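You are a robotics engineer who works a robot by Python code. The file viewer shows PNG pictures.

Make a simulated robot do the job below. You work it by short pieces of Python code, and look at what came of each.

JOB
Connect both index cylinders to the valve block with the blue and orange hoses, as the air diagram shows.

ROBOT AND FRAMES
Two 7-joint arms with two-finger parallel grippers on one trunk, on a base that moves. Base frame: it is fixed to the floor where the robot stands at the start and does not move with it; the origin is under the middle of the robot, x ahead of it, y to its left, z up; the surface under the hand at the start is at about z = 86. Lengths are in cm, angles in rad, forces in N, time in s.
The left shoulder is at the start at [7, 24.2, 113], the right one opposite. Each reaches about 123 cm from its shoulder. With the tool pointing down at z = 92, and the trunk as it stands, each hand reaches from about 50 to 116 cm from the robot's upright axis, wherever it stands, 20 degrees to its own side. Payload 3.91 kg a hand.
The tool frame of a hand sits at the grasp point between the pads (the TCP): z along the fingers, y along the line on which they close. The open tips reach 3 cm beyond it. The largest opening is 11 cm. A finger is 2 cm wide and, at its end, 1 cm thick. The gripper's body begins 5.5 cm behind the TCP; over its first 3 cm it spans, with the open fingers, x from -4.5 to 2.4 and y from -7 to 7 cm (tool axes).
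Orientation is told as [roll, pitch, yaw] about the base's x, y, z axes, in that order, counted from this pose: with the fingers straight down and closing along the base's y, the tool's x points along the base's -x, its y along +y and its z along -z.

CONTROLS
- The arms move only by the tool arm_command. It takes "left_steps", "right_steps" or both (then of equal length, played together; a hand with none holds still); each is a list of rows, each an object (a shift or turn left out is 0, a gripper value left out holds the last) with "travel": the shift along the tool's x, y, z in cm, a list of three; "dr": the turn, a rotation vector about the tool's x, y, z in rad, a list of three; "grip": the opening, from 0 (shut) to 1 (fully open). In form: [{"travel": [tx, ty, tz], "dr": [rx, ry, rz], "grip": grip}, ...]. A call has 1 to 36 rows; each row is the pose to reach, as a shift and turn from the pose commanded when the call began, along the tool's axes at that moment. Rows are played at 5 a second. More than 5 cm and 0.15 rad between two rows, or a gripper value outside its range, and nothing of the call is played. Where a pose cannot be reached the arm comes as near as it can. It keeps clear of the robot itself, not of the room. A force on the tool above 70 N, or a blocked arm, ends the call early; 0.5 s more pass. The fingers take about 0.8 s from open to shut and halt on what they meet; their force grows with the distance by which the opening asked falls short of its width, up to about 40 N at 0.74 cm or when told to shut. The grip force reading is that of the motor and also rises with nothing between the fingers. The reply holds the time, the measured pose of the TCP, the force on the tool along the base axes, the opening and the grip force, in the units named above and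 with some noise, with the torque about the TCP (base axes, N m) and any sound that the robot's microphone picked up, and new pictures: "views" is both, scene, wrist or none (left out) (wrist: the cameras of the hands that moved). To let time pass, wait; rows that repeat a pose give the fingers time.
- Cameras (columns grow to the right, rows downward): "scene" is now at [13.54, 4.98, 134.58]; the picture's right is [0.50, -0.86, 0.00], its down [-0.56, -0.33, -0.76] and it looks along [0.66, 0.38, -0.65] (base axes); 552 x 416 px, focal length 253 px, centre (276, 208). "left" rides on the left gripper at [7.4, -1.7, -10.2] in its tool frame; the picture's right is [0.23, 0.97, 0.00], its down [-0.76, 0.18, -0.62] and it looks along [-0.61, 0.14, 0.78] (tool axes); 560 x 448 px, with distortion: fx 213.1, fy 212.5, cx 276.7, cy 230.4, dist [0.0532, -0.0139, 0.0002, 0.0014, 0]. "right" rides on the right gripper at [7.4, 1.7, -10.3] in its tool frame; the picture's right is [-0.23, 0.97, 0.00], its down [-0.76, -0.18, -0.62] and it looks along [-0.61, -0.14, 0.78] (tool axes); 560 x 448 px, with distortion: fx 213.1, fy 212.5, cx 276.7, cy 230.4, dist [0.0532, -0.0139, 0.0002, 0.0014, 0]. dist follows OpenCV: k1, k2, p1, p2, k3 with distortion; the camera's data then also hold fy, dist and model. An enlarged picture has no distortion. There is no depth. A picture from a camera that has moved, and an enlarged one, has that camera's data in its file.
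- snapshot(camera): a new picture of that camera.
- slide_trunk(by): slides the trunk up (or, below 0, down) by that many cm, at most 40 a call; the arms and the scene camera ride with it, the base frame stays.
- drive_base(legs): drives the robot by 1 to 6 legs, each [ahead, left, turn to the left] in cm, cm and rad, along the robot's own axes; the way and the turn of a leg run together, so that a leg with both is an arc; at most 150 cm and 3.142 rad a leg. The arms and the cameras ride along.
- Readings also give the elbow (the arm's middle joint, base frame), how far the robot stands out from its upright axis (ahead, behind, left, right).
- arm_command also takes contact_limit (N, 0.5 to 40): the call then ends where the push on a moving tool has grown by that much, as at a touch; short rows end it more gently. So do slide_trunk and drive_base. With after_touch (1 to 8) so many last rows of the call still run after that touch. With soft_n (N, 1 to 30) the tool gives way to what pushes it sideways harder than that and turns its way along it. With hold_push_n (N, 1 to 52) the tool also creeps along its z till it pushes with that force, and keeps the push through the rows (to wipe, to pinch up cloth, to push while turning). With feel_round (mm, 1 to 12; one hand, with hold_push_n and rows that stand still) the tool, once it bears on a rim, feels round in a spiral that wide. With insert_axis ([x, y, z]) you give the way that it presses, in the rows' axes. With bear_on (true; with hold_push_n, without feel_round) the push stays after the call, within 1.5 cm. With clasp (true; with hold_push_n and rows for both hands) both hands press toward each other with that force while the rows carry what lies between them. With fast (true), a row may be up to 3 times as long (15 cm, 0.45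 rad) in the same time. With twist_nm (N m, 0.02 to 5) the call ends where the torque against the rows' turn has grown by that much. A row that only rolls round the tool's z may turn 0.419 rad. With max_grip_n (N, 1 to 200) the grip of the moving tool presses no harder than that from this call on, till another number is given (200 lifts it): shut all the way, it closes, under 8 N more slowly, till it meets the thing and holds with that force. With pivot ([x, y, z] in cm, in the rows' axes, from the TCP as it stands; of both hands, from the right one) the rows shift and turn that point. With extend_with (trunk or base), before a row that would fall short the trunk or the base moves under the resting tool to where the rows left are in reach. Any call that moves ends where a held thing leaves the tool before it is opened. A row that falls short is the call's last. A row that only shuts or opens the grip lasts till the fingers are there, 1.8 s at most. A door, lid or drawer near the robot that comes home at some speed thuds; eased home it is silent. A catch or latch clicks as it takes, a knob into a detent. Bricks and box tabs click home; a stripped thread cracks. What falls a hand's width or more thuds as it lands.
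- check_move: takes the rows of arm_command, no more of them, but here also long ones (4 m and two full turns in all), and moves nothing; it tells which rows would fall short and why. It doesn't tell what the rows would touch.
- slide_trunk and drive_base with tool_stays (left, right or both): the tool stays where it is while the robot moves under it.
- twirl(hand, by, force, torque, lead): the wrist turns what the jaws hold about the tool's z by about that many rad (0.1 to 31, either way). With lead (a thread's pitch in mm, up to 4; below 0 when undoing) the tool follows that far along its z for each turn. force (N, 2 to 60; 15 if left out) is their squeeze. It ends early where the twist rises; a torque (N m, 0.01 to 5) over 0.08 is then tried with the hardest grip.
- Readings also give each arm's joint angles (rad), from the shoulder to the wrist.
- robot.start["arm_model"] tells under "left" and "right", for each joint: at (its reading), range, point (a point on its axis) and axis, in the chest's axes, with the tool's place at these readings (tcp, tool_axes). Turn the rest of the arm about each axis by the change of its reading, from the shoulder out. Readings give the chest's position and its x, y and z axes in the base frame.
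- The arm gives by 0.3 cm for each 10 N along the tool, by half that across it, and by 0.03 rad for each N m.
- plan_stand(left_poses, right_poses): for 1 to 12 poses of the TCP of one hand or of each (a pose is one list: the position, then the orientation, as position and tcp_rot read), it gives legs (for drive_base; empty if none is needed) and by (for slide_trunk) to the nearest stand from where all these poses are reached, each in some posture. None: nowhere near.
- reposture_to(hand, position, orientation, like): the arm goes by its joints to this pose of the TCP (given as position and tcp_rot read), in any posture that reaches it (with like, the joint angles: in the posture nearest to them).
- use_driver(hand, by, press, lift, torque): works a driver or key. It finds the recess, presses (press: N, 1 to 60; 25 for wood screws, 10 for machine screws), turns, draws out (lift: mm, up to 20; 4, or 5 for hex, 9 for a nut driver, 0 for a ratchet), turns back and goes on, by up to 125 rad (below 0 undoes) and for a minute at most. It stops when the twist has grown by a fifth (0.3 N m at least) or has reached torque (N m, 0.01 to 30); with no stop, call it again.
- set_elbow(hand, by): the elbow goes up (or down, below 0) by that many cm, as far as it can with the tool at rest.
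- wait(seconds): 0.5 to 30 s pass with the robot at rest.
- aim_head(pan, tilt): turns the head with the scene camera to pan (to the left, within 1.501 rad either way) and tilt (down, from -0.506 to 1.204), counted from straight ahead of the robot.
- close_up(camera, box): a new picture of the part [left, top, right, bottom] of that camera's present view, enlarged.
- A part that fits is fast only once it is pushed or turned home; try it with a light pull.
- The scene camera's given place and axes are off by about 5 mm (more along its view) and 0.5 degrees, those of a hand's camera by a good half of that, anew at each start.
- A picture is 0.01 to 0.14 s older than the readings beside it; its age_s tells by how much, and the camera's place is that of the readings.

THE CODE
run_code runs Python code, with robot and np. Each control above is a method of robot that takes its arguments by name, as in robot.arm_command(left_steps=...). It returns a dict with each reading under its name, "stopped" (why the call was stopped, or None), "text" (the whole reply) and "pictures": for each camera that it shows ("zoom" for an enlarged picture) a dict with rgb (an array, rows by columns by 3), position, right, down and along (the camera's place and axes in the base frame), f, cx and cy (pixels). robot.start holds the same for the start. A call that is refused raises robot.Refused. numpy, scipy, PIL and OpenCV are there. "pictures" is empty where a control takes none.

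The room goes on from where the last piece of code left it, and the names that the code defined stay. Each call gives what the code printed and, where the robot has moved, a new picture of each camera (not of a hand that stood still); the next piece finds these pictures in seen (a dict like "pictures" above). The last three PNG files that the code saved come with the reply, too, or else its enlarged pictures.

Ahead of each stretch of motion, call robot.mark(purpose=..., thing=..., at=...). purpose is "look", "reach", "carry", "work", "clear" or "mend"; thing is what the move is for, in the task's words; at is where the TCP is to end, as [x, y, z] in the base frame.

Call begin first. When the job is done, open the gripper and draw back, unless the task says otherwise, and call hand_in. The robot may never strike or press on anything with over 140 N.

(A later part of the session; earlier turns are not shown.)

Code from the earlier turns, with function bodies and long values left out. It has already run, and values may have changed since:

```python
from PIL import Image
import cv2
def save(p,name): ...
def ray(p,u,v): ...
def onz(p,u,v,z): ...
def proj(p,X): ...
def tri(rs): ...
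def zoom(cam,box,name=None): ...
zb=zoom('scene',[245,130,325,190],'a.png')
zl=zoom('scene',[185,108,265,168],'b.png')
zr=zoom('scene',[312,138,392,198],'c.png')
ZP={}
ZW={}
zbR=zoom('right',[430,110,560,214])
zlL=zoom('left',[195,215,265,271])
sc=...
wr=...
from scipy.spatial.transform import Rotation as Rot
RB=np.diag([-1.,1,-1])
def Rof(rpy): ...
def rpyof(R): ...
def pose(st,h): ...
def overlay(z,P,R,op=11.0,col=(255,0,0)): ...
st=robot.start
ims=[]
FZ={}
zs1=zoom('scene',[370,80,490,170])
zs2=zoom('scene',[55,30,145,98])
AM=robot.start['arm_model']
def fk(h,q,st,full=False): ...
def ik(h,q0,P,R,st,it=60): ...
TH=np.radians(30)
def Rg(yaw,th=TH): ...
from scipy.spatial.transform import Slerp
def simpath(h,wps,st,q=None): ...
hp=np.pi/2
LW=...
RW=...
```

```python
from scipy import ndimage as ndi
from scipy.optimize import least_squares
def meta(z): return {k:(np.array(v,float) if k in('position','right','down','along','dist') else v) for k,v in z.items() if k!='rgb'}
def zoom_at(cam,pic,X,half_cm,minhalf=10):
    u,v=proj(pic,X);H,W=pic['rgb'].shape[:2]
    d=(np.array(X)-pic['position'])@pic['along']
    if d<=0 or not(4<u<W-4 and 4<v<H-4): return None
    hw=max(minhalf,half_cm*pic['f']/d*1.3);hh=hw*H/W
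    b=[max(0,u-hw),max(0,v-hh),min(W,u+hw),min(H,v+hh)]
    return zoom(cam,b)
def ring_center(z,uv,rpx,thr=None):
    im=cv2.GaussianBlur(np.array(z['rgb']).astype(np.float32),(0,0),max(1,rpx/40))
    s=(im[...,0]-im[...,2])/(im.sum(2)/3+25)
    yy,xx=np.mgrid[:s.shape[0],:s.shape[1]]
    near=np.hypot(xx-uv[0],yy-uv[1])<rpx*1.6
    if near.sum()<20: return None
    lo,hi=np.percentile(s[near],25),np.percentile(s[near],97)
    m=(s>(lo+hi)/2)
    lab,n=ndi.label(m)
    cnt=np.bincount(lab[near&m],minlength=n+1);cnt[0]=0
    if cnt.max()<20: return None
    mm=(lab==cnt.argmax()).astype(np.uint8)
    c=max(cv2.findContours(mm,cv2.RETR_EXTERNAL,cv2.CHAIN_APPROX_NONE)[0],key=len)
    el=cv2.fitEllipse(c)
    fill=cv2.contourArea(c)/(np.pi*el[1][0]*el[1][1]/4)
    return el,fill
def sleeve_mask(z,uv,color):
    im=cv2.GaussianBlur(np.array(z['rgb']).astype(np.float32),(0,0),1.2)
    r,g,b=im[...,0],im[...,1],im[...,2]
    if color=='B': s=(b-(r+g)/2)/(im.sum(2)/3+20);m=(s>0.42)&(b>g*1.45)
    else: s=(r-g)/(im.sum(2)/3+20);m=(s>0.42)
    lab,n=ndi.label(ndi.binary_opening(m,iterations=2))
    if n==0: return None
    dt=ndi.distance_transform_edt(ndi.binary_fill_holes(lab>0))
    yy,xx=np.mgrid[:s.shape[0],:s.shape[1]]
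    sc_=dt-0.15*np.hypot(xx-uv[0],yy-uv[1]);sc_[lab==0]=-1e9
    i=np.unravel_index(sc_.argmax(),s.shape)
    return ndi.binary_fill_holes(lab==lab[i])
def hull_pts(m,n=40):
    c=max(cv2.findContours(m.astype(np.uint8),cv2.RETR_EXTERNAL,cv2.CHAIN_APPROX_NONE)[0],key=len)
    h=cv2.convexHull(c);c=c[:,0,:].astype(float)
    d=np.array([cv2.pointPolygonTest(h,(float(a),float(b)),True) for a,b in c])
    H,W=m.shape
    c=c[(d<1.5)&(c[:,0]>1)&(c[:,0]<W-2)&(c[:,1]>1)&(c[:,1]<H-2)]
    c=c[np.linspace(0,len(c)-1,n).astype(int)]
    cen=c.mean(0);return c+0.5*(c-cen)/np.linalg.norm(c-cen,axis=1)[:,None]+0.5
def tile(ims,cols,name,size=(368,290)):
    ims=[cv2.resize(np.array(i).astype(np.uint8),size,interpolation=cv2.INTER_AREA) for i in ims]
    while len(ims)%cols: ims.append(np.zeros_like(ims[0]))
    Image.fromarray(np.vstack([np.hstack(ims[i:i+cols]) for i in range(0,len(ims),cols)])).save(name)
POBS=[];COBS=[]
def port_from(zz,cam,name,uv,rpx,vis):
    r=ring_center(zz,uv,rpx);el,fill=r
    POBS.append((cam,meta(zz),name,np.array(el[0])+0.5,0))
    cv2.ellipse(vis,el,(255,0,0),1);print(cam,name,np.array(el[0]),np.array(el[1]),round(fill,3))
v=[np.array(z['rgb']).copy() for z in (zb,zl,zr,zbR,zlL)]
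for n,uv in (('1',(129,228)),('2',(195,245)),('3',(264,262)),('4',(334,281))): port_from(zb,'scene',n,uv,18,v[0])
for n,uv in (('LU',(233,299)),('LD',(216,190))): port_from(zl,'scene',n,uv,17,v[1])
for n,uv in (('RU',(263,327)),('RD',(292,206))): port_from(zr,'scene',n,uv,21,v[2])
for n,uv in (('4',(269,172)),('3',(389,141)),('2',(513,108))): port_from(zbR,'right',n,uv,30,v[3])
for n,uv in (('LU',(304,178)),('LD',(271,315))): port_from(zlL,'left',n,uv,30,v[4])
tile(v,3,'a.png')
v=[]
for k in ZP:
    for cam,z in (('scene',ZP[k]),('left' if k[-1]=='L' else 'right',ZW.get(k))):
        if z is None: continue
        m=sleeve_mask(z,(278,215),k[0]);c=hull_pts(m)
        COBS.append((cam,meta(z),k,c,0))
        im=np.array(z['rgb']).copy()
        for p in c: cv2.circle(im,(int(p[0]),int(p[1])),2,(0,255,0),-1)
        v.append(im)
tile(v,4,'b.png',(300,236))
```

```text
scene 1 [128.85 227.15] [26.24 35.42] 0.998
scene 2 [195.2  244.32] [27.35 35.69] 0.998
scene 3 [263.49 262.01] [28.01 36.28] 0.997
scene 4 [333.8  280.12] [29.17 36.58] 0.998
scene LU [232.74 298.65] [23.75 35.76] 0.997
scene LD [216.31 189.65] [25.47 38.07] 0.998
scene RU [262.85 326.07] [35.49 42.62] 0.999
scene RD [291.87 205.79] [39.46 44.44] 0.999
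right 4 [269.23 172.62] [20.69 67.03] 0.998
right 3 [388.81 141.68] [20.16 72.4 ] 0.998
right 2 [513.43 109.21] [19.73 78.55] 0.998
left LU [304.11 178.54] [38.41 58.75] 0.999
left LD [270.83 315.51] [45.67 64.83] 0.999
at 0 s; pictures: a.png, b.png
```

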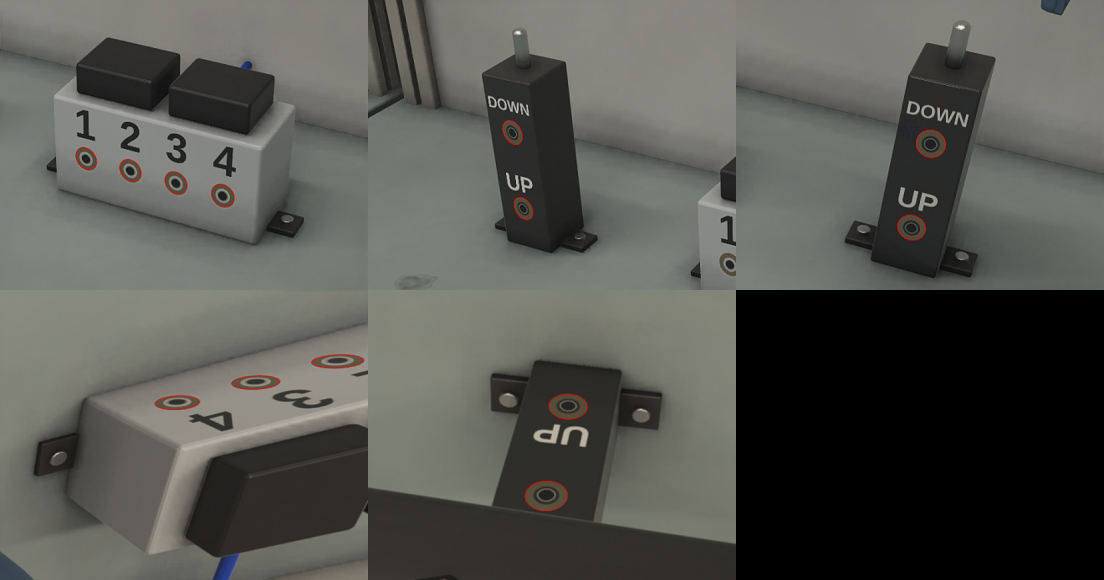

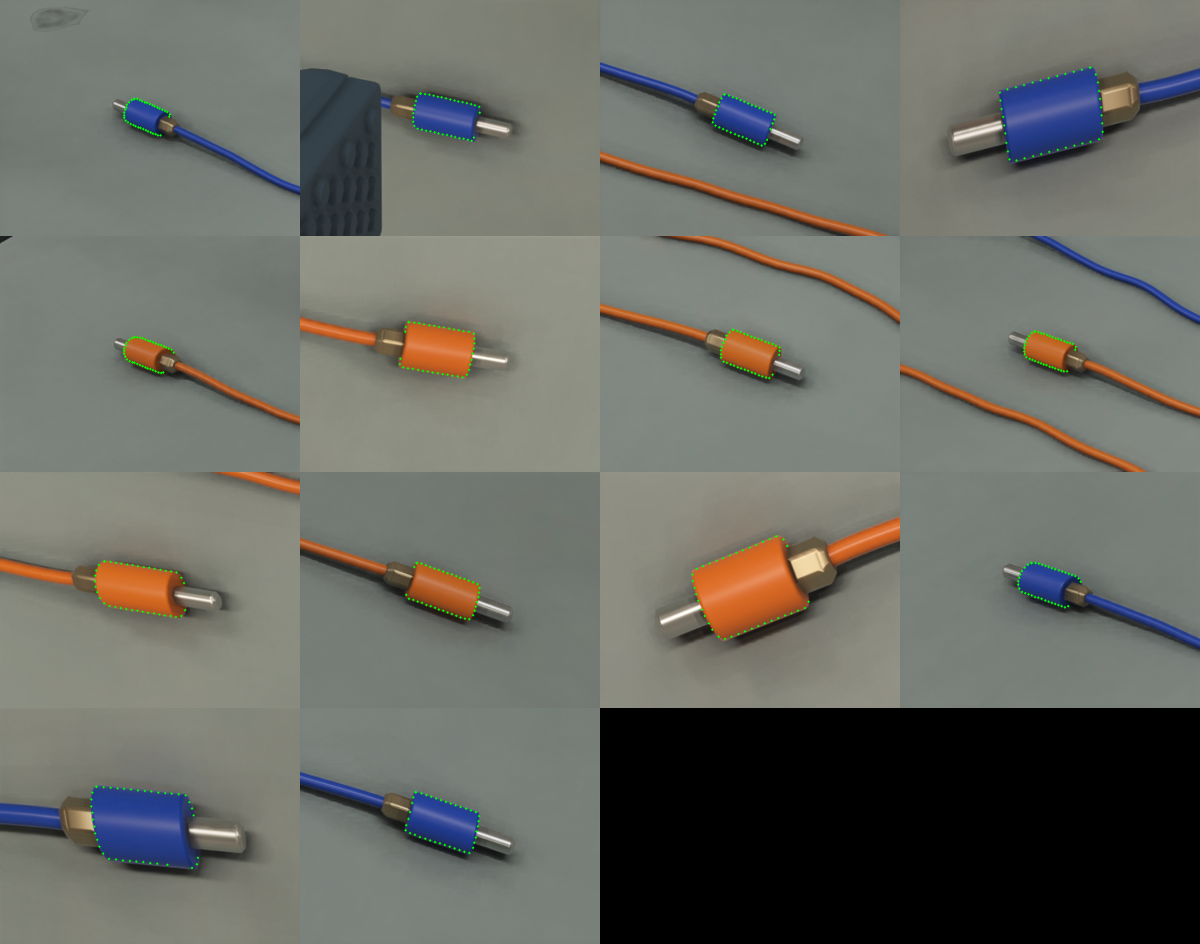

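```python
SZ={};v=[]
for cam,pts in (('right',[(106,317),(168,307),(342,284),(429,272)]),('left',[(131,267),(208,277),(366,299),(424,307)])):
    for i,(u,w) in enumerate(pts):
        z=zoom(cam,[u-20,w-16,u+20,w+16]);SZ[cam,i]=z;v.append(z['rgb']);print(z['rgb'].shape)
tile(v,4,'a.png',(280,224))
zs3=zoom('scene',[385,78,485,125],'b.png');zs4=zoom('scene',[50,28,115,62],'c.png')
```

```text
(445, 560, 3)
(445, 560, 3)
(445, 560, 3)
(445, 560, 3)
(445, 560, 3)
(445, 560, 3)
(445, 560, 3)
(445, 560, 3)
at 0 s; pictures: a.png, b.png, c.png
```

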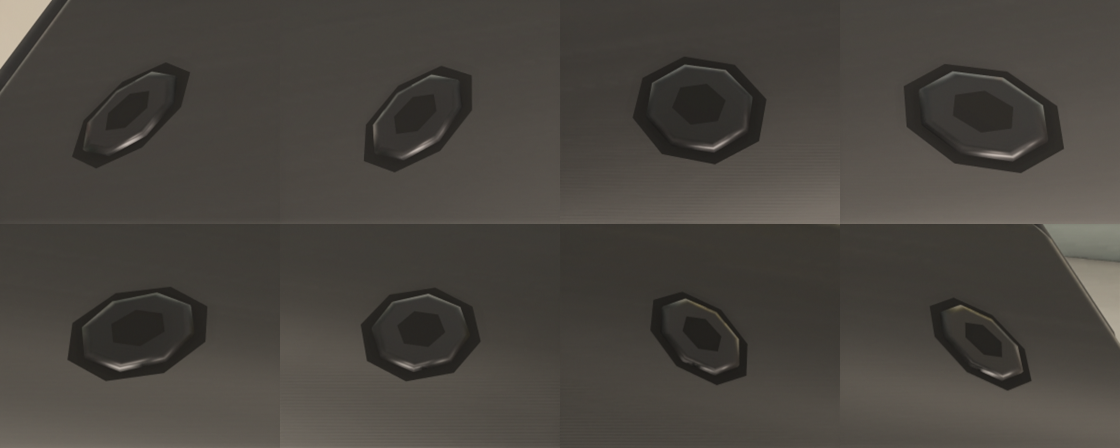

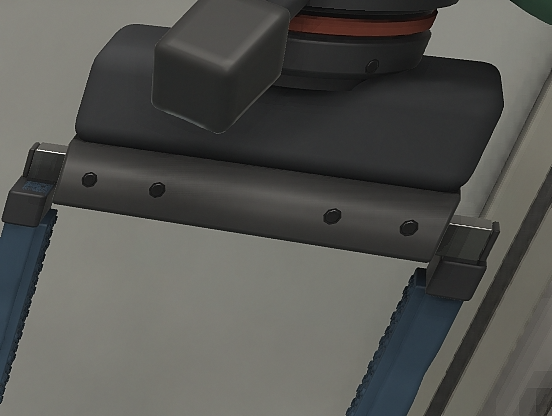

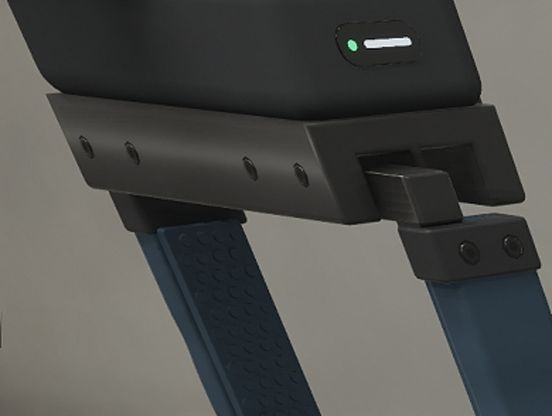

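```python
TOBS=[]  # cam, meta, hand, (P,R), feature, uv, sigma_px, epoch
scr={('right',0):(127,110),('right',1):(415-280,113),('right',2):(698-560,103),('right',3):(983-840,110),
     ('left',0):(137,327-224),('left',1):(421-280,328-224),('left',2):(702-560,333-224),('left',3):(983-840,339-224)}
for (h,i),(u,w) in scr.items(): TOBS.append((h,meta(SZ[h,i]),pose(st,h),('s',i),np.array([u*2+1,w*445/224+1]),3,0))
for i,uv in zip((3,2,1,0),((89,179),(157,190),(333,216),(409,228))): TOBS.append(('scene',meta(zs3),pose(st,'right'),('s',i),np.array(uv)+.5,1.2,0))
for i,uv in zip((3,2,1,0),((88,146),(133,153),(252,168),(302,174))): TOBS.append(('scene',meta(zs4),pose(st,'left'),('s',i),np.array(uv)+.5,1.5,0))
for h,i,sx,sy,uv in (('right',0,1,-1,(305,108)),('right',0,-1,-1,(416,312)),('right',1,1,1,(169,104)),('left',0,1,-1,(418,81)),('left',0,-1,-1,(420,322)),('left',1,1,1,(219,63)),('left',1,-1,1,(118,257))):
    TOBS.append((h,meta(FZ[h,i]),pose(st,h),('f',sx,sy),np.array(uv),5,0))
TOBS.append(('scene',meta(zs2),pose(st,'left'),('f',1,1),np.array((183,331)),2.5,0))
TOBS.append(('scene',meta(zs2),pose(st,'left'),('f',-1,1),np.array((234,320)),2.5,0))
PAR={};PRI={}
def addp(n,v,s=None):
    PAR[n]=np.atleast_1d(np.array(v,float)).copy()
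    if s is not None: PRI[n]=(PAR[n].copy(),np.broadcast_to(np.array(s,float),PAR[n].shape).copy())
addp('scene',[0]*6,[.5,.5,.9,.009,.009,.009])
for h in('left','right'): addp(h,[0]*6,[.25,.25,.3,.005,.005,.005])
addp('screw',[2.4,2.6,4.7,-6.5]);addp('fing',[1,5.56,3],[.04,.05,.05])
addp('tz',[85.2]);addp('cyl',[.8,2.4])
addp('blk',[80,49,88.5,.07,3.7]);addp('Lc',[78,67.5]);addp('Rc',[81,17.5]);addp('cz',[88.5,95])
for k in ZP:
    a=onz(ZP[k],*sc[k][0],86.3);b=onz(ZP[k],*sc[k][1],86.3);c=(a+b)/2
    addp(k,[c[0],c[1],np.arctan2(*(a-b)[1::-1])])
def corr(cam,m,P=None,ep=None):
    P=PAR if P is None else P
    e=P[cam]+(P.get(('ep',cam,ep),0) if ep is not None else 0)
    C=np.array([m['right'],m['down'],m['along']]).T
    U,_,Vt=np.linalg.svd(C);C=U@Vt
    C2=C@cv2.Rodrigues(e[3:])[0]
    o=dict(m);o['position']=m['position']+C@e[:3];o['right'],o['down'],o['along']=C2.T
    return o
def projn(m,X):
    d=X-m['position'];z=d@m['along']
    return np.stack([m['cx']+m['f']*(d@m['right'])/z,m['cy']+m['f']*(d@m['down'])/z],-1)
def port(n,P=None):
    P=PAR if P is None else P
    if n in '1234':
        x,y,z,a,s=P['blk'];i=int(n)-1
        return np.array([x+np.sin(a)*s*i,y-np.cos(a)*s*i,z])
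    return np.r_[P[n[0]+'c'],P['cz'][0 if n[1]=='U' else 1]]
ANG=np.linspace(0,2*np.pi,48,endpoint=False)
def cylres(m,c,ax,r,L,pts,bev=0.06):
    e1=np.cross(ax,[0.1,0.2,1.]);e1/=np.linalg.norm(e1);e2=np.cross(ax,e1)
    ring=np.outer(np.cos(ANG),e1)+np.outer(np.sin(ANG),e2)
    X=np.vstack([c+s*ax*(L/2-b)+ring*(r-(bev-b)) for s in(1,-1) for b in (0,bev)])
    q=projn(m,X)
    th=np.linspace(0,2*np.pi,180,endpoint=False);N=np.stack([np.cos(th),np.sin(th)])
    hs=(q@N).max(0)
    return ((pts@N)-hs).max(1)
def plug(k,P=None):
    P=PAR if P is None else P
    x,y,a=P[k];return np.array([x,y,P['tz'][0]+P['cyl'][0]]),np.array([np.cos(a),np.sin(a),0])
EXTRA=[]
def resid(P,parts=False):
    r={'pri':[],'port':[],'cyl':[],'tool':[],'x':[np.zeros(1)]}
    for n,(v,s) in PRI.items(): r['pri'].append((P[n]-v)/s)
    for cam,m,n,uv,ep in POBS:
        mm=corr(cam,m,P,ep);r['port'].append((projn(mm,port(n,P))-uv)/max(0.6,m['f']*0.0005))
    for cam,m,k,pts,ep in COBS:
        mm=corr(cam,m,P,ep);c,ax=plug(k,P)
        r['cyl'].append(cylres(mm,c,ax,*P['cyl'],pts)/max(1.5,m['f']*0.001))
    for cam,m,(T,R),f,uv,sg,ep in TOBS:
        if f[0]=='s': xs,y1,y2,zs=P['screw'];X=np.array([xs,(-y2,-y1,y1,y2)[f[1]],zs])
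        else: X=P['fing']*[f[1],f[2],1]
        r['tool'].append((projn(corr(cam,m,P,ep if cam=='scene' else None),T+R@X)-uv)/sg)
    for fn in EXTRA: r['x'].append(np.atleast_1d(fn(P)))
    r={k:np.concatenate(v) for k,v in r.items()}
    return r if parts else np.concatenate(list(r.values()))
def solve(keys=None,nfev=30):
    global COV
    keys=list(PAR) if keys is None else keys
    sz=np.cumsum([0]+[len(PAR[k]) for k in keys])
    def un(x):
        P=dict(PAR);P.update({k:x[sz[i]:sz[i+1]] for i,k in enumerate(keys)});return P
    s=least_squares(lambda x:resid(un(x)),np.concatenate([PAR[k] for k in keys]),loss='soft_l1',f_scale=2,x_scale='jac',max_nfev=nfev)
    PAR.update({k:v.copy() for k,v in un(s.x).items()})
    sd=np.sqrt(np.diag(np.linalg.pinv(s.jac.T@s.jac)))
    COV={k:sd[sz[i]:sz[i+1]] for i,k in enumerate(keys)}
    print({k:round(float(np.sqrt(np.mean(v**2))),2) for k,v in resid(PAR,True).items()})
def addep(ep,cams=('scene','left','right')):
    for c in cams: addp(('ep',c,ep),[0]*6,[.03,.03,.03,.001,.001,.001])
addep(0)
import time;t=time.time();solve(nfev=40);print(time.time()-t)
np.set_printoptions(precision=3,suppress=True)
for k in PAR: print(k,PAR[k],COV[k])
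```

```text
{'pri': 0.47, 'port': 0.14, 'cyl': 0.28, 'tool': 0.29, 'x': 0.0}
30.560988426208496
scene [-0.02  -0.44   0.31   0.011  0.006 -0.006] [0.096 0.079 0.077 0.001 0.001 0.001]
left [ 0.004 -0.131 -0.339 -0.001  0.001  0.003] [0.015 0.041 0.07  0.002 0.001 0.001]
right [ 0.234 -0.118  0.293 -0.001 -0.002 -0.002] [0.015 0.042 0.069 0.002 0.001 0.001]
screw [ 2.322  2.517  4.588 -6.371] [0.033 0.01  0.016 0.068]
fing [0.987 5.559 2.997] [0.015 0.025 0.049]
tz [86.043] [0.087]
cyl [0.671 2.185] [0.003 0.008]
blk [80.179 48.185 89.448  0.071  3.802] [0.14  0.103 0.124 0.004 0.016]
Lc [78.685 67.337] [0.086 0.062]
Rc [82.328 17.557] [0.108 0.04 ]
cz [89.493 95.781] [0.102 0.094]
Bfar_L [64.118 59.579  1.558] [0.066 0.053 0.009]
Bfar_R [62.979  8.873 -1.597] [0.073 0.022 0.005]
O1_L [50.103 77.241  1.645] [0.056 0.065 0.007]
O1_R [53.799 26.63  -1.497] [0.06  0.033 0.017]
O2_L [56.99  48.005  1.641] [0.059 0.047 0.007]
O2_R [60.377 -2.645 -1.501] [0.072 0.029 0.005]
Bnear_L [40.54  56.129  1.721] [0.05  0.05  0.009]
Bnear_R [48.293  5.967 -1.422] [0.066 0.027 0.013]
('ep', 'scene', 0) [-0.    -0.001  0.     0.     0.    -0.   ] [0.03  0.03  0.03  0.001 0.001 0.001]
('ep', 'left', 0) [ 0.001 -0.004 -0.001 -0.     0.     0.   ] [0.029 0.029 0.026 0.001 0.001 0.001]
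('ep', 'right', 0) [ 0.005 -0.01   0.009  0.     0.    -0.   ] [0.025 0.028 0.028 0.001 0.001 0.001]
at 0 s; pictures: none, as the robot has not moved
```

```python
from scipy.interpolate import PchipInterpolator
CMD={h:[np.array(st[h+'_position'],float),Rg(0,0),1.0] for h in('left','right')}
LAST=st
def dense(h,wps,N=400):
    # wps: list of (P,R,grip); smooth curve through them by index parameter
    P0,R0_,g0=CMD[h]
    Ps=[P0]+[np.array(w[0],float) for w in wps];Rs=[R0_]+[w[1] for w in wps];gs=[g0]
    for w in wps: gs.append(gs[-1] if len(w)<3 or w[2] is None else w[2])
    t=np.arange(len(Ps));s=np.linspace(0,t[-1],N)
    E=np.unwrap(np.array([rpyof(R) for R in Rs]),axis=0)
    return PchipInterpolator(t,Ps)(s),PchipInterpolator(t,E)(s),np.interp(s,t,gs)
def plan(step=3.6,astep=0.125,minrows=2,ease=True,**W):
    D={h:dense(h,w) for h,w in W.items()}
    ds=np.zeros(399)
    for P,E,g in D.values():
        Rr=Rot.from_euler('xyz',E)
        ds=np.maximum(ds,np.maximum(np.linalg.norm(np.diff(P,axis=0),axis=1)/step,(Rr[1:]*Rr[:-1].inv()).magnitude()/astep))
    S=np.r_[0,np.cumsum(ds+1e-7)]
    n=max(minrows,int(np.ceil(S[-1]+(2 if ease else 0))))
    w=np.ones(n)
    if ease and n>=4: w[0]=w[-1]=0.35;w[1]=w[-2]=0.7 if n>4 else 1
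    u=np.cumsum(w)/w.sum()*S[-1]
    out={}
    for h,(P,E,g) in D.items():
        out[h]=[(np.array([np.interp(a,S,P[:,i]) for i in range(3)]),Rof([np.interp(a,S,E[:,i]) for i in range(3)]),float(np.interp(a,S,g))) for a in u]
    return out
def rows(h,poses):
    P0,R0_,_=CMD[h]
    return [{'travel':[float(x) for x in R0_.T@(P-P0)],'dr':[float(x) for x in Rot.from_matrix(R0_.T@R).as_rotvec()],'grip':float(np.clip(g,0,1))} for P,R,g in poses]
def check(pl):
    r=robot.check_move(**{h+'_steps':rows(h,p) for h,p in pl.items()});print(len(list(pl.values())[0]),'rows:',r['text']);return r
def show(r,hs=('left','right')):
    print('t',r['time'],'stopped',r['stopped'])
    for h in hs:
        P,R=pose(r,h)
        print(h,P,np.array(r[h+'_tcp_rot']),'err',P-CMD[h][0],Rot.from_matrix(R@CMD[h][1].T).as_rotvec(),'F',r[h+'_force'],'M',r[h+'_ft_torque'],'open',r[h+'_opening'],r[h+'_grasp_force'])
        print('   q',r[h+'_joint angles'],'elbow',r[h+'_elbow'])
    known=('time','left_','right_','trunk','robot x','stands','chest','head')
    for l in r['text'].split('\n'):
        if not l.startswith(known): print('  >>',l)
def run(pl,quiet=False,**kw):
    global LAST
    r=robot.arm_command(**{h+'_steps':rows(h,p) for h,p in pl.items()},**kw);LAST=r
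    for h,p in pl.items():
        if r['stopped'] or 'hold_push_n' in kw or 'soft_n' in kw:
            P,R=pose(r,h);CMD[h]=[P,R,p[-1][2]]
        else: CMD[h]=list(p[-1])
    if not quiet: show(r,list(pl))
    return r
def grasp_pose(k,gap=0.1):
    c,ax=plug(k);R=Rg(PAR[k][2])
    T=c-0.12*ax;T[2]=PAR['tz'][0]+gap+np.sin(TH)
    return T-3*R[:,2],R
UP=np.array([0,0,1.])
GO=0.30
gl=grasp_pose('Bfar_L');gr=grasp_pose('Bfar_R');print(gl[0],gr[0])
pl=plan(left=[(gl[0]+4*UP,gl[1],GO)],right=[(gr[0]+4*UP,gr[1],GO)])
check(pl);
```

```text
[64.098 57.959 89.241] [63.022 10.492 89.241]
16 rows: every row is in reach
at 0 s; pictures: scene
```

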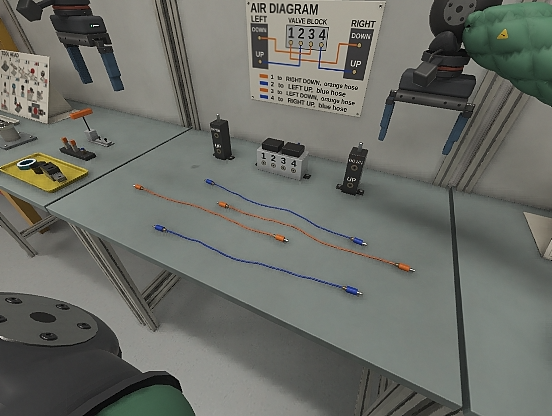

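```python
robot.mark(purpose='reach',thing='blue hose, both plugs',at=[float(x) for x in gr[0]])
r=run(pl)
```

```text
t 4.8 stopped None
left [63.95 57.91 93.57] [ 0.002 -0.524  1.557] err [-0.148 -0.049  0.329] [ 0.     0.002 -0.   ] F [-0.5, -0.7, 0.3] M [0.03, -0.02, 0.02] open 3.37 0.0
   q [-0.562, 2.11, 0.241, 2.046, 1.398, -1.379, 2.339] elbow [25.1, 70.27, 135.14]
right [62.9  10.33 93.36] [ 0.001 -0.521 -1.599] err [-0.122 -0.162  0.119] [ 0.003 -0.001 -0.001] F [0.2, -0.5, -0.6] M [0.0, 0.03, 0.02] open 3.3 0.0
   q [1.861, 0.131, -1.918, 1.806, -1.335, 1.73, 0.044] elbow [59.28, -27.96, 127.15]
  >> left joints allow a turn about the tool's z of: [5.236, -0.698]
  >> right joints allow a turn about the tool's z of: [3.316, -2.967]
at 5 s; pictures: scene, right, left
```

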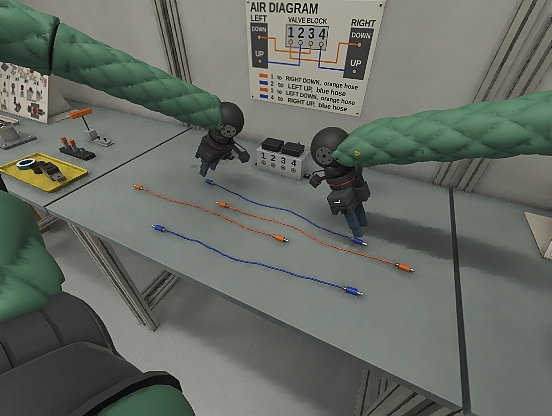

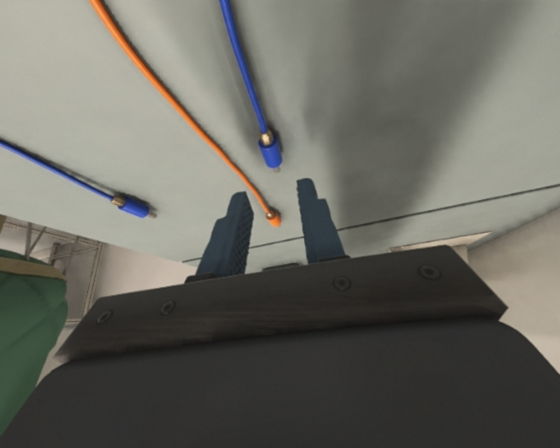

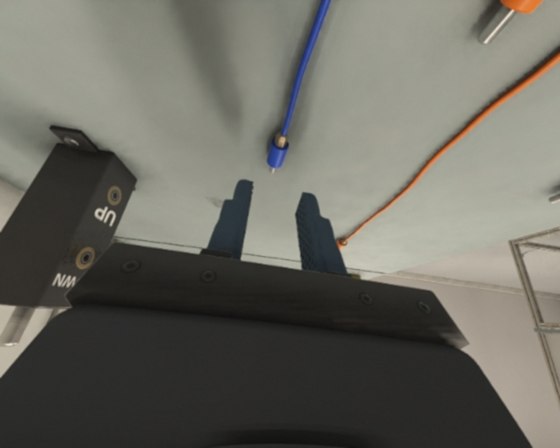

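```python
PORTS=['1','2','3','4','LU','LD','RU','RD']
def blocks():
    B=[]
    for n,(v,s) in PRI.items(): B.append(('pri',[n],lambda P,n=n,v=v,s=s:(P[n]-v)/s))
    for cam,m,n,uv,ep in POBS:
        B.append(('port',[cam,('ep',cam,ep)]+(['blk'] if n in '1234' else [n[0]+'c','cz']),lambda P,cam=cam,m=m,n=n,uv=uv,ep=ep:(projn(corr(cam,m,P,ep),port(n,P))-uv)/max(0.5,m['f']*0.0004)))
    for cam,m,k,pts,ep in COBS:
        B.append(('cyl',[cam,('ep',cam,ep),k,'tz','cyl'],lambda P,cam=cam,m=m,k=k,pts=pts,ep=ep:cylres(corr(cam,m,P,ep),*plug(k,P),*P['cyl'],pts)/max(1.5,m['f']*0.0015)))
    for cam,m,(T,R),f,uv,sg,ep in TOBS:
        def fn(P,cam=cam,m=m,T=T,R=R,f=f,uv=uv,sg=sg,ep=ep):
            if f[0]=='s': xs,y1,y2,zs=P['screw'];X=np.array([xs,(-y2,-y1,y1,y2)[f[1]],zs])
            else: X=P['fing']*[f[1],f[2],1]
            return (projn(corr(cam,m,P,ep if cam=='scene' else None),T+R@X)-uv)/sg
        B.append(('tool',[cam,('ep',cam,ep),'screw' if f[0]=='s' else 'fing'],fn))
    return B+EXTRA
def solve(it=5,verbose=True):
    global COV
    B=blocks();keys=list(PAR);off=dict(zip(keys,np.cumsum([0]+[len(PAR[k]) for k in keys])));n=sum(len(v) for v in PAR.values())
    for _ in range(it):
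        H=np.eye(n)*1e-6;g=np.zeros(n);stat={}
        for kind,deps,fn in B:
            r0=np.atleast_1d(fn(PAR));idx=[];J=[]
            for k in deps:
                for i in range(len(PAR[k])):
                    o=PAR[k][i];PAR[k][i]=o+1e-5;J.append((np.atleast_1d(fn(PAR))-r0)/1e-5);PAR[k][i]=o;idx.append(off[k]+i)
            J=np.array(J).T;w=np.ones_like(r0) if kind=='pri' else 1/np.sqrt(1+(r0/1.5)**2)
            H[np.ix_(idx,idx)]+=J.T@(J*w[:,None]);g[idx]+=J.T@(w*r0);stat.setdefault(kind,[]).append(r0)
        dx=-np.linalg.solve(H,g)
        for k in keys: PAR[k]+=dx[off[k]:off[k]+len(PAR[k])]
        if np.abs(dx).max()<2e-3: break
    sd=np.sqrt(np.diag(np.linalg.inv(H)));COV={k:sd[off[k]:off[k]+len(PAR[k])] for k in keys}
    if verbose: print({k:round(float(np.sqrt(np.mean(np.concatenate(v)**2))),2) for k,v in stat.items()},'last step',np.abs(dx).max())
EP=0
def observe(cams,ports=(),plugs=(),name='a.png',pics=None):
    global EP
    EP+=1;addep(EP,cams);vis=[]
    for cam in cams:
        pic=robot.snapshot(camera=cam)['pictures'][cam]
        pc=corr(cam,meta(pic));pc['rgb']=pic['rgb']
        for n in ports:
            X=port(n);z=zoom_at(cam,pc,X,1.8)
            if z is None: continue
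            m=meta(z);mc=corr(cam,m);uv=projn(mc,X);rp=0.9*m['f']/((X-mc['position'])@mc['along'])
            a=PAR['blk'][3];ring=X+0.9*(np.outer(np.cos(ANG),[-np.sin(a),np.cos(a),0])+np.outer(np.sin(ANG),UP))
            pe=cv2.fitEllipse(projn(mc,ring).astype(np.float32))
            try: o=ring_center(z,uv,max(pe[1])/2)
            except Exception: o=None
            if o is None: continue
            el,fill=o;c=np.array(el[0])+.5;rat=np.array(el[1])/np.array(pe[1])
            ok=fill>0.985 and np.all(np.abs(rat-1)<0.09) and np.linalg.norm(c-pe[0])<0.7*rp
            if ok:
                POBS.append((cam,m,n,c-(np.array(pe[0])-uv),EP))
                im=np.array(z['rgb']).copy();cv2.ellipse(im,el,(255,0,0),1);cv2.circle(im,tuple(int(x) for x in uv),3,(0,255,0),-1);cv2.putText(im,cam+' '+n,(5,30),0,1,(255,255,255),2);vis.append(im)
                print(cam,n,'off cm',(c-pe[0])/rp*0.9,'size ratio',rat)
        for k in plugs:
            c,ax=plug(k);z=zoom_at(cam,pc,c,2.4)
            if z is None: continue
            m=meta(z);mc=corr(cam,m);uv=projn(mc,c);mk=sleeve_mask(z,uv,k[0])
            if mk is None: continue
            try: pts=hull_pts(mk)
            except Exception: continue
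            s=((c-mc['position'])@mc['along'])/m['f']
            e=cylres(mc,c,ax,*PAR['cyl'],pts)*s
            ok=np.abs(e).max()<0.45
            if ok: COBS.append((cam,m,k,pts,EP))
            im=np.array(z['rgb']).copy()
            for p in pts: cv2.circle(im,(int(p[0]),int(p[1])),2,(0,255,0) if ok else (255,0,0),-1)
            cv2.putText(im,cam+' '+k,(5,30),0,1,(255,255,255),2);vis.append(im)
            print(cam,k,'max off cm',np.abs(e).max().round(3),ok)
    if vis: tile(vis,4,name,(300,236))
def rep(keys):
    for k in keys: print(k,PAR[k],'+-',COV[k])
observe(['left','right'],PORTS,['Bfar_L','Bfar_R','O2_R','Bnear_R','O1_L'])
t=time.time();solve();print(time.time()-t)
rep(['scene','left','right','tz','cyl','blk','Lc','Rc','cz','Bfar_L','Bfar_R'])
```

```text
left LU off cm [-0.071 -0.179] size ratio [1.045 1.042]
left LD off cm [-0.049 -0.21 ] size ratio [1.062 1.037]
left Bfar_L max off cm 0.252 True
left O1_L max off cm 0.546 False
right Bfar_R max off cm 0.075 True
right O2_R max off cm 0.048 True
right Bnear_R max off cm 0.073 True
{'pri': 0.77, 'port': 0.3, 'cyl': 0.29, 'tool': 0.39} last step 0.004618391893446094
1.041778326034546
scene [-0.151 -0.443  0.235  0.011  0.008 -0.006] +- [0.079 0.068 0.056 0.001 0.001 0.001]
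left [ 0.004 -0.123 -0.389 -0.003  0.001  0.003] +- [0.012 0.035 0.034 0.001 0.001 0.001]
right [ 0.231 -0.096  0.239 -0.001 -0.002 -0.003] +- [0.013 0.034 0.034 0.001 0.001 0.001]
tz [85.98] +- [0.047]
cyl [0.671 2.215] +- [0.002 0.01 ]
blk [80.222 48.175 89.47   0.071  3.803] +- [0.094 0.073 0.09  0.004 0.013]
Lc [78.856 67.443] +- [0.042 0.035]
Rc [82.46  17.542] +- [0.062 0.032]
cz [89.441 95.745] +- [0.053 0.05 ]
Bfar_L [64.269 59.672  1.559] +- [0.03  0.031 0.005]
Bfar_R [63.018  8.84  -1.6  ] +- [0.028 0.021 0.004]
at 5 s; pictures: a.png
```

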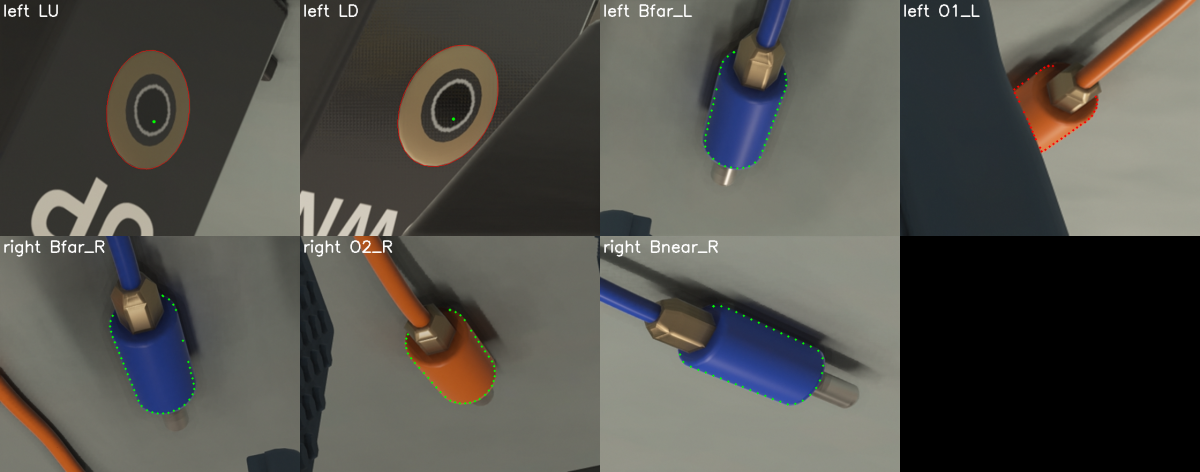

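```python
s=robot.snapshot(camera='left');print(s.keys(),s['text'])
MOUNT={}
for h in('left','right'):
    ms=[]
    for rr,pp in ((st,st['pictures'][h]),):
        P,R=pose(rr,h);C=np.array([pp['right'],pp['down'],pp['along']]).T
        MOUNT[h]=(R.T@(pp['position']-P),R.T@C)
    print(MOUNT[h])
def cur(h,n=1):
    Ps=[];Rs=[]
    for _ in range(n):
        pp=robot.snapshot(camera=h)['pictures'][h];C=np.array([pp['right'],pp['down'],pp['along']]).T
        R=Rot.from_matrix(C@MOUNT[h][1].T).as_matrix();Ps.append(pp['position']-R@MOUNT[h][0]);Rs.append(R)
    return np.mean(Ps,0),Rot.from_matrix(Rs).mean().as_matrix()
for h in('left','right'):
    for i in range(3):
        P,R=cur(h);print(h,P,rpyof(R),P-CMD[h][0])
```

```text
dict_keys(['stopped', 'text', 'taken', 'pictures']) taken
(array([  7.312,  -1.623, -10.264]), array([[ 0.227, -0.761, -0.608],
       [ 0.974,  0.178,  0.141],
       [ 0.001, -0.624,  0.781]]))
(array([  7.301,   1.692, -10.231]), array([[-0.226, -0.764, -0.605],
       [ 0.974, -0.178, -0.14 ],
       [-0.001, -0.621,  0.784]]))
left [64.025 57.869 93.412] [ 0.002 -0.523  1.558] [-0.072 -0.089  0.171]
left [64.025 57.869 93.412] [ 0.002 -0.523  1.558] [-0.072 -0.089  0.171]
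left [64.025 57.869 93.412] [ 0.002 -0.523  1.558] [-0.072 -0.089  0.171]
right [62.863 10.32  93.309] [ 0.001 -0.524 -1.603] [-0.159 -0.172  0.068]
right [62.863 10.32  93.309] [ 0.001 -0.524 -1.603] [-0.159 -0.172  0.068]
right [62.863 10.32  93.309] [ 0.001 -0.524 -1.603] [-0.159 -0.172  0.068]
at 5 s; pictures: none, as the robot has not moved
```

```python
MOUNT['left']=(np.array([7.35,-1.67,-10.25]),MOUNT['left'][1]);MOUNT['right']=(np.array([7.35,1.67,-10.25]),MOUNT['right'][1])
def sync(h):
    P,R=cur(h);CMD[h][0]=P;CMD[h][1]=R
for h in('left','right'): sync(h)
gl=grasp_pose('Bfar_L',0.12);gr=grasp_pose('Bfar_R',0.12);print(gl[0],gr[0])
pl=plan(step=1.5,left=[(gl[0],gl[1],GO)],right=[(gr[0],gr[1],GO)])
r=run(pl,contact_limit=5)
for h in('left','right'): print(h,cur(h)[0]-CMD[h][0])
```

```text
[64.25  58.052 89.198] [63.065 10.459 89.198]
t 7.8 stopped None
left [64.45 58.04 89.34] [ 0.002 -0.524  1.556] err [ 0.2   -0.012  0.142] [ 0.     0.002 -0.002] F [-0.3, 0.2, 0.8] M [0.01, 0.05, 0.02] open 3.37 0.0
   q [-0.653, 2.119, 0.25, 2.025, 1.356, -1.323, 2.379] elbow [27.65, 70.07, 133.9]
right [63.07 10.54 89.29] [ 0.    -0.521 -1.601] err [0.005 0.081 0.092] [ 0.003 -0.    -0.001] F [0.6, 0.4, -0.6] M [-0.04, 0.0, 0.02] open 3.3 0.1
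   q [1.815, 0.115, -1.948, 1.791, -1.377, 1.702, 0.052] elbow [59.7, -26.9, 124.79]
  >> left joints allow a turn about the tool's z of: [5.411, -0.698]
  >> right joints allow a turn about the tool's z of: [3.142, -2.967]
left [ 0.271 -0.016 -0.096]
right [0.178 0.189 0.022]
at 8 s; pictures: scene, right, left
```

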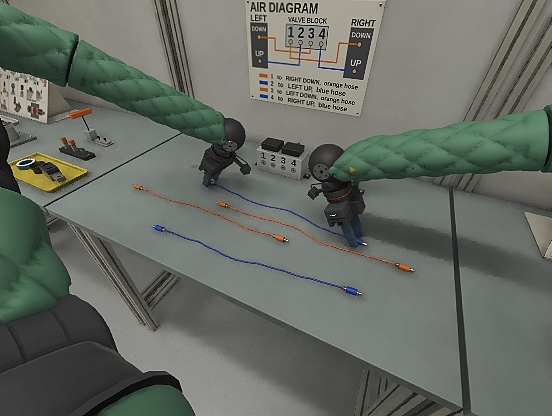

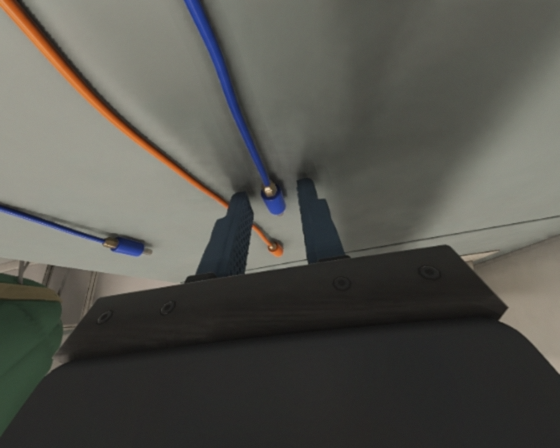

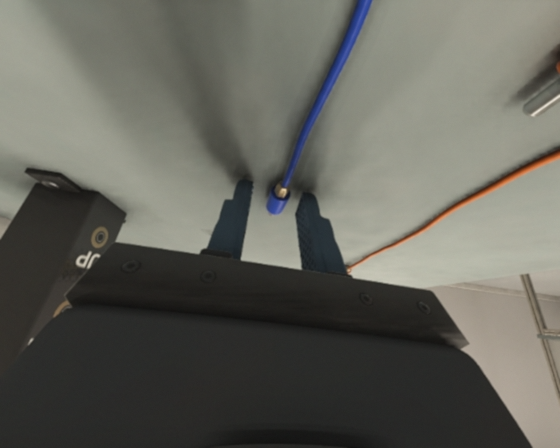

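```python
observe(['left','right'],['LU'],['Bfar_L','Bfar_R','O2_R','Bnear_R'])
solve();rep(['left','right','tz','cyl','Lc','cz','Bfar_L','Bfar_R'])
for h,k in(('left','Bfar_L'),('right','Bfar_R')):
    P,R=cur(h);c,ax=plug(k);T=P+3*R[:,2]
    print(h,'tool',R.T@(c-P),'ahead of tip centre',(c-T)@ax,'corner gap',T[2]-0.5-PAR['tz'][0])
```

```text
left LU off cm [-0.131 -0.119] size ratio [1.062 1.053]
left Bfar_L max off cm 0.192 True
right Bfar_R max off cm 0.169 True
right O2_R max off cm 0.15 True
right Bnear_R max off cm 0.084 True
{'pri': 0.9, 'port': 0.26, 'cyl': 0.37, 'tool': 0.44} last step 0.00187127315405467
left [-0.004 -0.126 -0.34  -0.004  0.002  0.004] +- [0.012 0.034 0.03  0.001 0.001 0.001]
right [ 0.242 -0.093  0.287 -0.    -0.003 -0.003] +- [0.013 0.033 0.03  0.001 0.001 0.001]
tz [85.904] +- [0.041]
cyl [0.671 2.226] +- [0.002 0.009]
Lc [78.912 67.469] +- [0.036 0.032]
cz [89.381 95.686] +- [0.045 0.043]
Bfar_L [64.318 59.705  1.558] +- [0.023 0.027 0.004]
Bfar_R [63.053  8.837 -1.603] +- [0.022 0.02  0.003]
left tool [-0.182  0.22   3.022] ahead of tip centre 0.16868703033690494 corner gap 0.09855917932164004
right tool [-0.247 -0.136  3.199] ahead of tip centre 0.31368761627415936 corner gap 0.2197502801357274
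at 8 s; pictures: a.png
```

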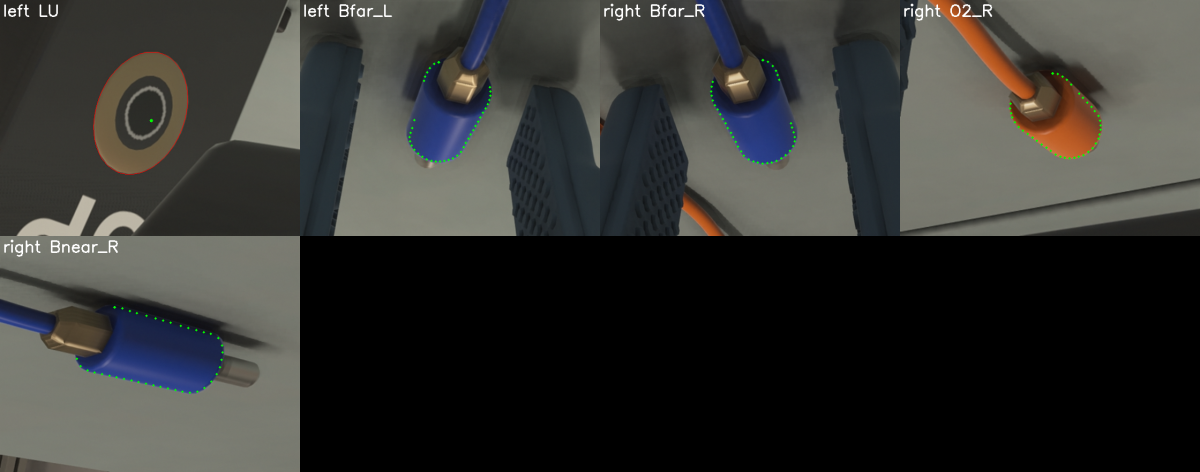

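```python
for k in PRI:
    if isinstance(k,tuple) and k[0]=='ep': PRI[k][1][:]=[.06,.06,.06,.0015,.0015,.0015]
def addep(ep,cams=('scene','left','right')):
    for c in cams: addp(('ep',c,ep),[0]*6,[.06,.06,.06,.0015,.0015,.0015])
ax=plug('Bfar_R')[1]
PR_=CMD['right'][0]+0.12*ax-0.1*UP;PL_=CMD['left'][0]+np.array([-0.1,0,0])
pl={'left':[(PL_,CMD['left'][1],g) for g in (0.22,0.0,0.0)],'right':[(PR_,CMD['right'][1],g) for g in (0.22,0.0,0.0)]}
r=run(pl)
zl_=zoom('left',[245,170,315,226]);zr_=zoom('right',[240,170,310,226])
tile([zl_['rgb'],zr_['rgb']],2,'a.png',(560,448))
```

```text
t 8.8 stopped None
left [64.21 58.07 89.23] [ 0.003 -0.524  1.556] err [0.06  0.018 0.032] [ 0.     0.003 -0.001] F [0.4, 0.8, 0.0] M [-0.01, 0.01, -0.01] open 1.2 39.8
   q [-0.649, 2.115, 0.246, 2.028, 1.356, -1.325, 2.379] elbow [27.18, 70.05, 134.0]
right [63.12 10.48 89.15] [-0.002 -0.522 -1.593] err [0.059 0.141 0.052] [0.002 0.002 0.006] F [-0.7, 0.1, 0.2] M [0.0, -0.02, 0.01] open 1.21 39.7
   q [1.813, 0.115, -1.95, 1.791, -1.379, 1.702, 0.049] elbow [59.83, -27.02, 124.49]
  >> left joints allow a turn about the tool's z of: [5.411, -0.698]
  >> right joints allow a turn about the tool's z of: [3.142, -2.967]
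at 9 s; pictures: scene, right, left, a.png
```

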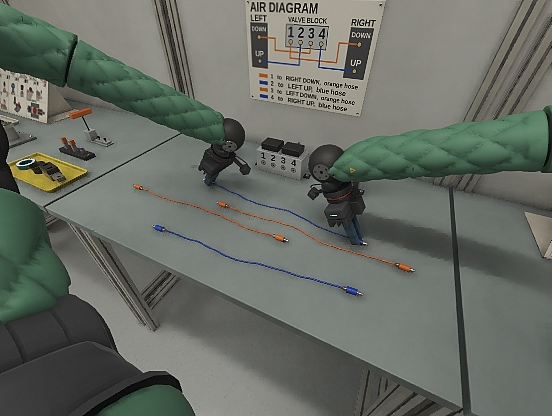

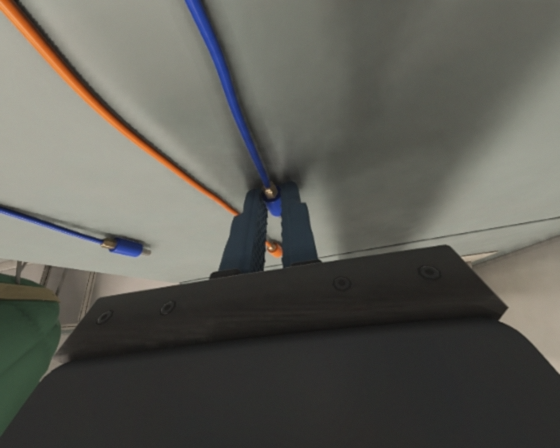

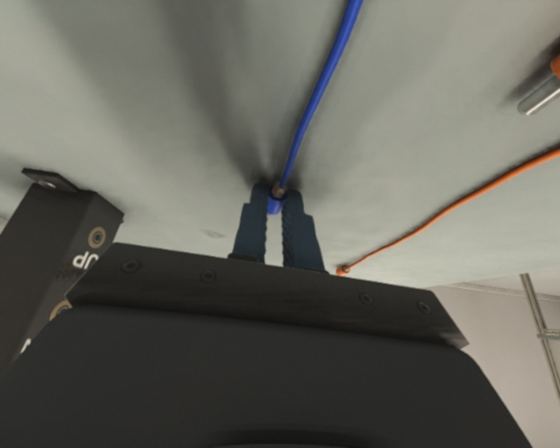

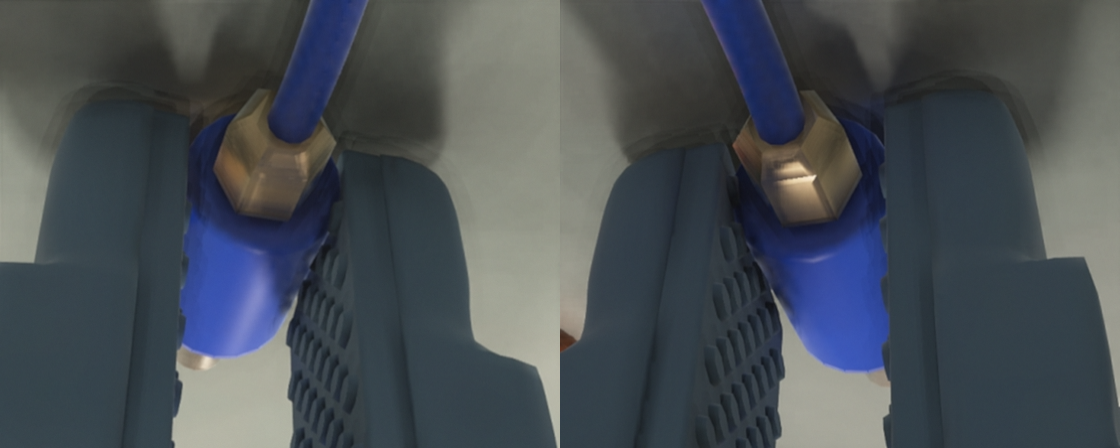

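```python
solve()
def along_axis(mc,uv,c,ax):
    o,d=ray(mc,*uv);A=np.array([ax,-d]).T;t=np.linalg.lstsq(A,o-c,rcond=None)[0];return t[0],np.linalg.norm(A@t-(o-c))
for k in wr:
    cam='left' if k[-1]=='L' else 'right';mc=corr(cam,meta(ZW[k]),ep=0)
    print(k,np.round(along_axis(mc,wr[k][0],*plug(k)),2),np.round(along_axis(mc,wr[k][1],*plug(k)),2))
mc=corr('right',meta(ZW['Bfar_R']),ep=0);c,ax=plug('Bfar_R');print('stem dia',60*((c-mc['position'])@mc['along'])/mc['f'])
TIP=2.4
HOLD={h:[np.array([-0.2,0,3.05]),np.array([-np.cos(TH),0,np.sin(TH)])] for h in('left','right')}
def port_axis(n):
    a=PAR['blk'][3];return np.array([np.cos(a),np.sin(a),0])
def pre_pose(h,n,gap,dz=0):
    c,a=HOLD[h];ax=port_axis(n)
    R=Rg(np.arctan2(ax[1],ax[0]),np.arctan2(a[2],-a[0]))
    return port(n)-ax*(gap+TIP)+dz*UP-R@c,R
pL=pre_pose('left','4',8,2);pR=pre_pose('right','RU',3.0,0)
print(pL[0],pR[0])
def mid(h,tgt,f,z,fr=None):
    P0,R0_,_=CMD[h];P=P0+(tgt[0]-P0)*f;P[2]=z;fr=f if fr is None else fr
    return (P,Rof(rpyof(R0_)+(rpyof(tgt[1])-rpyof(R0_))*fr))
pl=plan(left=[mid('left',pL,0.08,93,0.03),mid('left',pL,0.55,96.5),pL],right=[mid('right',pR,0.08,93,0.03),mid('right',pR,0.55,96.5),pR],step=3,astep=0.11)
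check(pl);
```

```text
{'pri': 0.68, 'port': 0.16, 'cyl': 0.36, 'tool': 0.35} last step 0.0005231435972233608
Bfar_L [2.35 0.03] [-2.04  0.03]
O1_L [2.37 0.03] [-2.03  0.01]
O2_L [2.4 0. ] [-2.13  0.02]
Bnear_L [2.37 0.01] [-2.11  0.01]
O2_R [2.37 0.04] [-2.02  0.02]
Bfar_R [2.39 0.02] [-2.02  0.  ]
stem dia 0.7385978159322466
[69.029 35.981 93.906] [75.398 17.054 91.914]
19 rows: every row is in reach
at 9 s; pictures: scene
```

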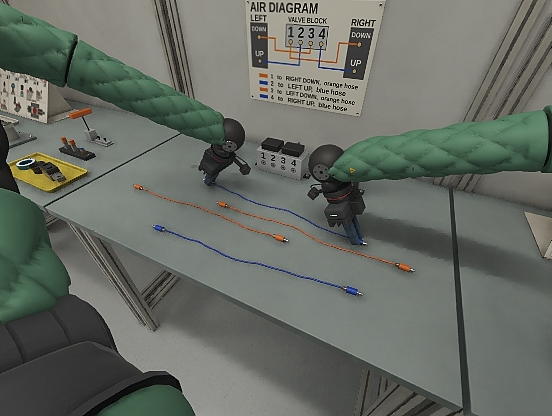

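```python
TIP=2.38
def campic(h,P,R):
    C=R@MOUNT[h][1];m=meta(robot.start['pictures'][h]);m['position']=P+R@MOUNT[h][0];m['right'],m['down'],m['along']=C.T;return m
for gap,dz in((3,0),(5,1),(6,2),(8,2)):
    m=campic('left',*pre_pose('left','4',gap,dz));print(gap,dz,proj(m,port('RU')),proj(m,port('RU')-port_axis('RU')*6),proj(m,port('4')),proj(m,port('3')))
m=campic('right',*pR);print(proj(m,port('4')),proj(m,port('4')-port_axis('RU')*8),proj(m,port('RU')),proj(m,port('RD')))
```

```text
3 0 [ 22.635 181.963] [-70.322 121.665] [264.73 226.22] [303.266 233.277]
5 1 [ 48.984 185.029] [-23.364 134.192] [263.26 224.47] [298.104 230.886]
6 2 [ 62.659 181.888] [  0.511 133.957] [263.252 219.632] [296.236 225.81 ]
8 2 [ 76.757 192.627] [ 25.423 153.337] [260.941 226.191] [291.64  231.801]
[532.788 182.572] [668.832  91.558] [288.622 227.241] [298.954 296.485]
at 9 s; pictures: none, as the robot has not moved
```

```python
pL=pre_pose('left','4',7.5,3)
pl=plan(left=[mid('left',pL,0.08,93,0.03),mid('left',pL,0.55,96.5),pL],right=[mid('right',pR,0.08,93,0.03),mid('right',pR,0.55,96.5),pR],step=3,astep=0.11)
robot.mark(purpose='carry',thing='blue hose to RIGHT UP and port 4',at=[float(x) for x in pR[0]])
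r=run(pl)
```

```text
t 13.6 stopped None
left [69.55 36.05 94.8 ] [ 0.    -0.523  0.068] err [ 0.003  0.032 -0.106] [-0.     0.001 -0.002] F [-0.2, -0.8, -0.2] M [-0.02, 0.05, 0.02] open 1.2 40.1
   q [-0.649, 2.213, 0.407, 2.217, 1.178, -0.806, 1.379] elbow [30.04, 66.67, 138.11]
right [75.46 17.28 91.97] [-0.004 -0.521  0.073] err [0.062 0.226 0.056] [-0.004  0.002  0.001] F [-0.4, -0.6, 0.3] M [0.0, 0.01, 0.01] open 1.2 39.9
   q [1.847, 0.178, -1.946, 1.792, -1.93, 1.196, -1.478] elbow [59.43, -30.29, 126.31]
  >> left joints allow a turn about the tool's z of: [4.538, -1.745]
  >> right joints allow a turn about the tool's z of: [5.236, -1.571]
at 14 s; pictures: scene, right, left
```

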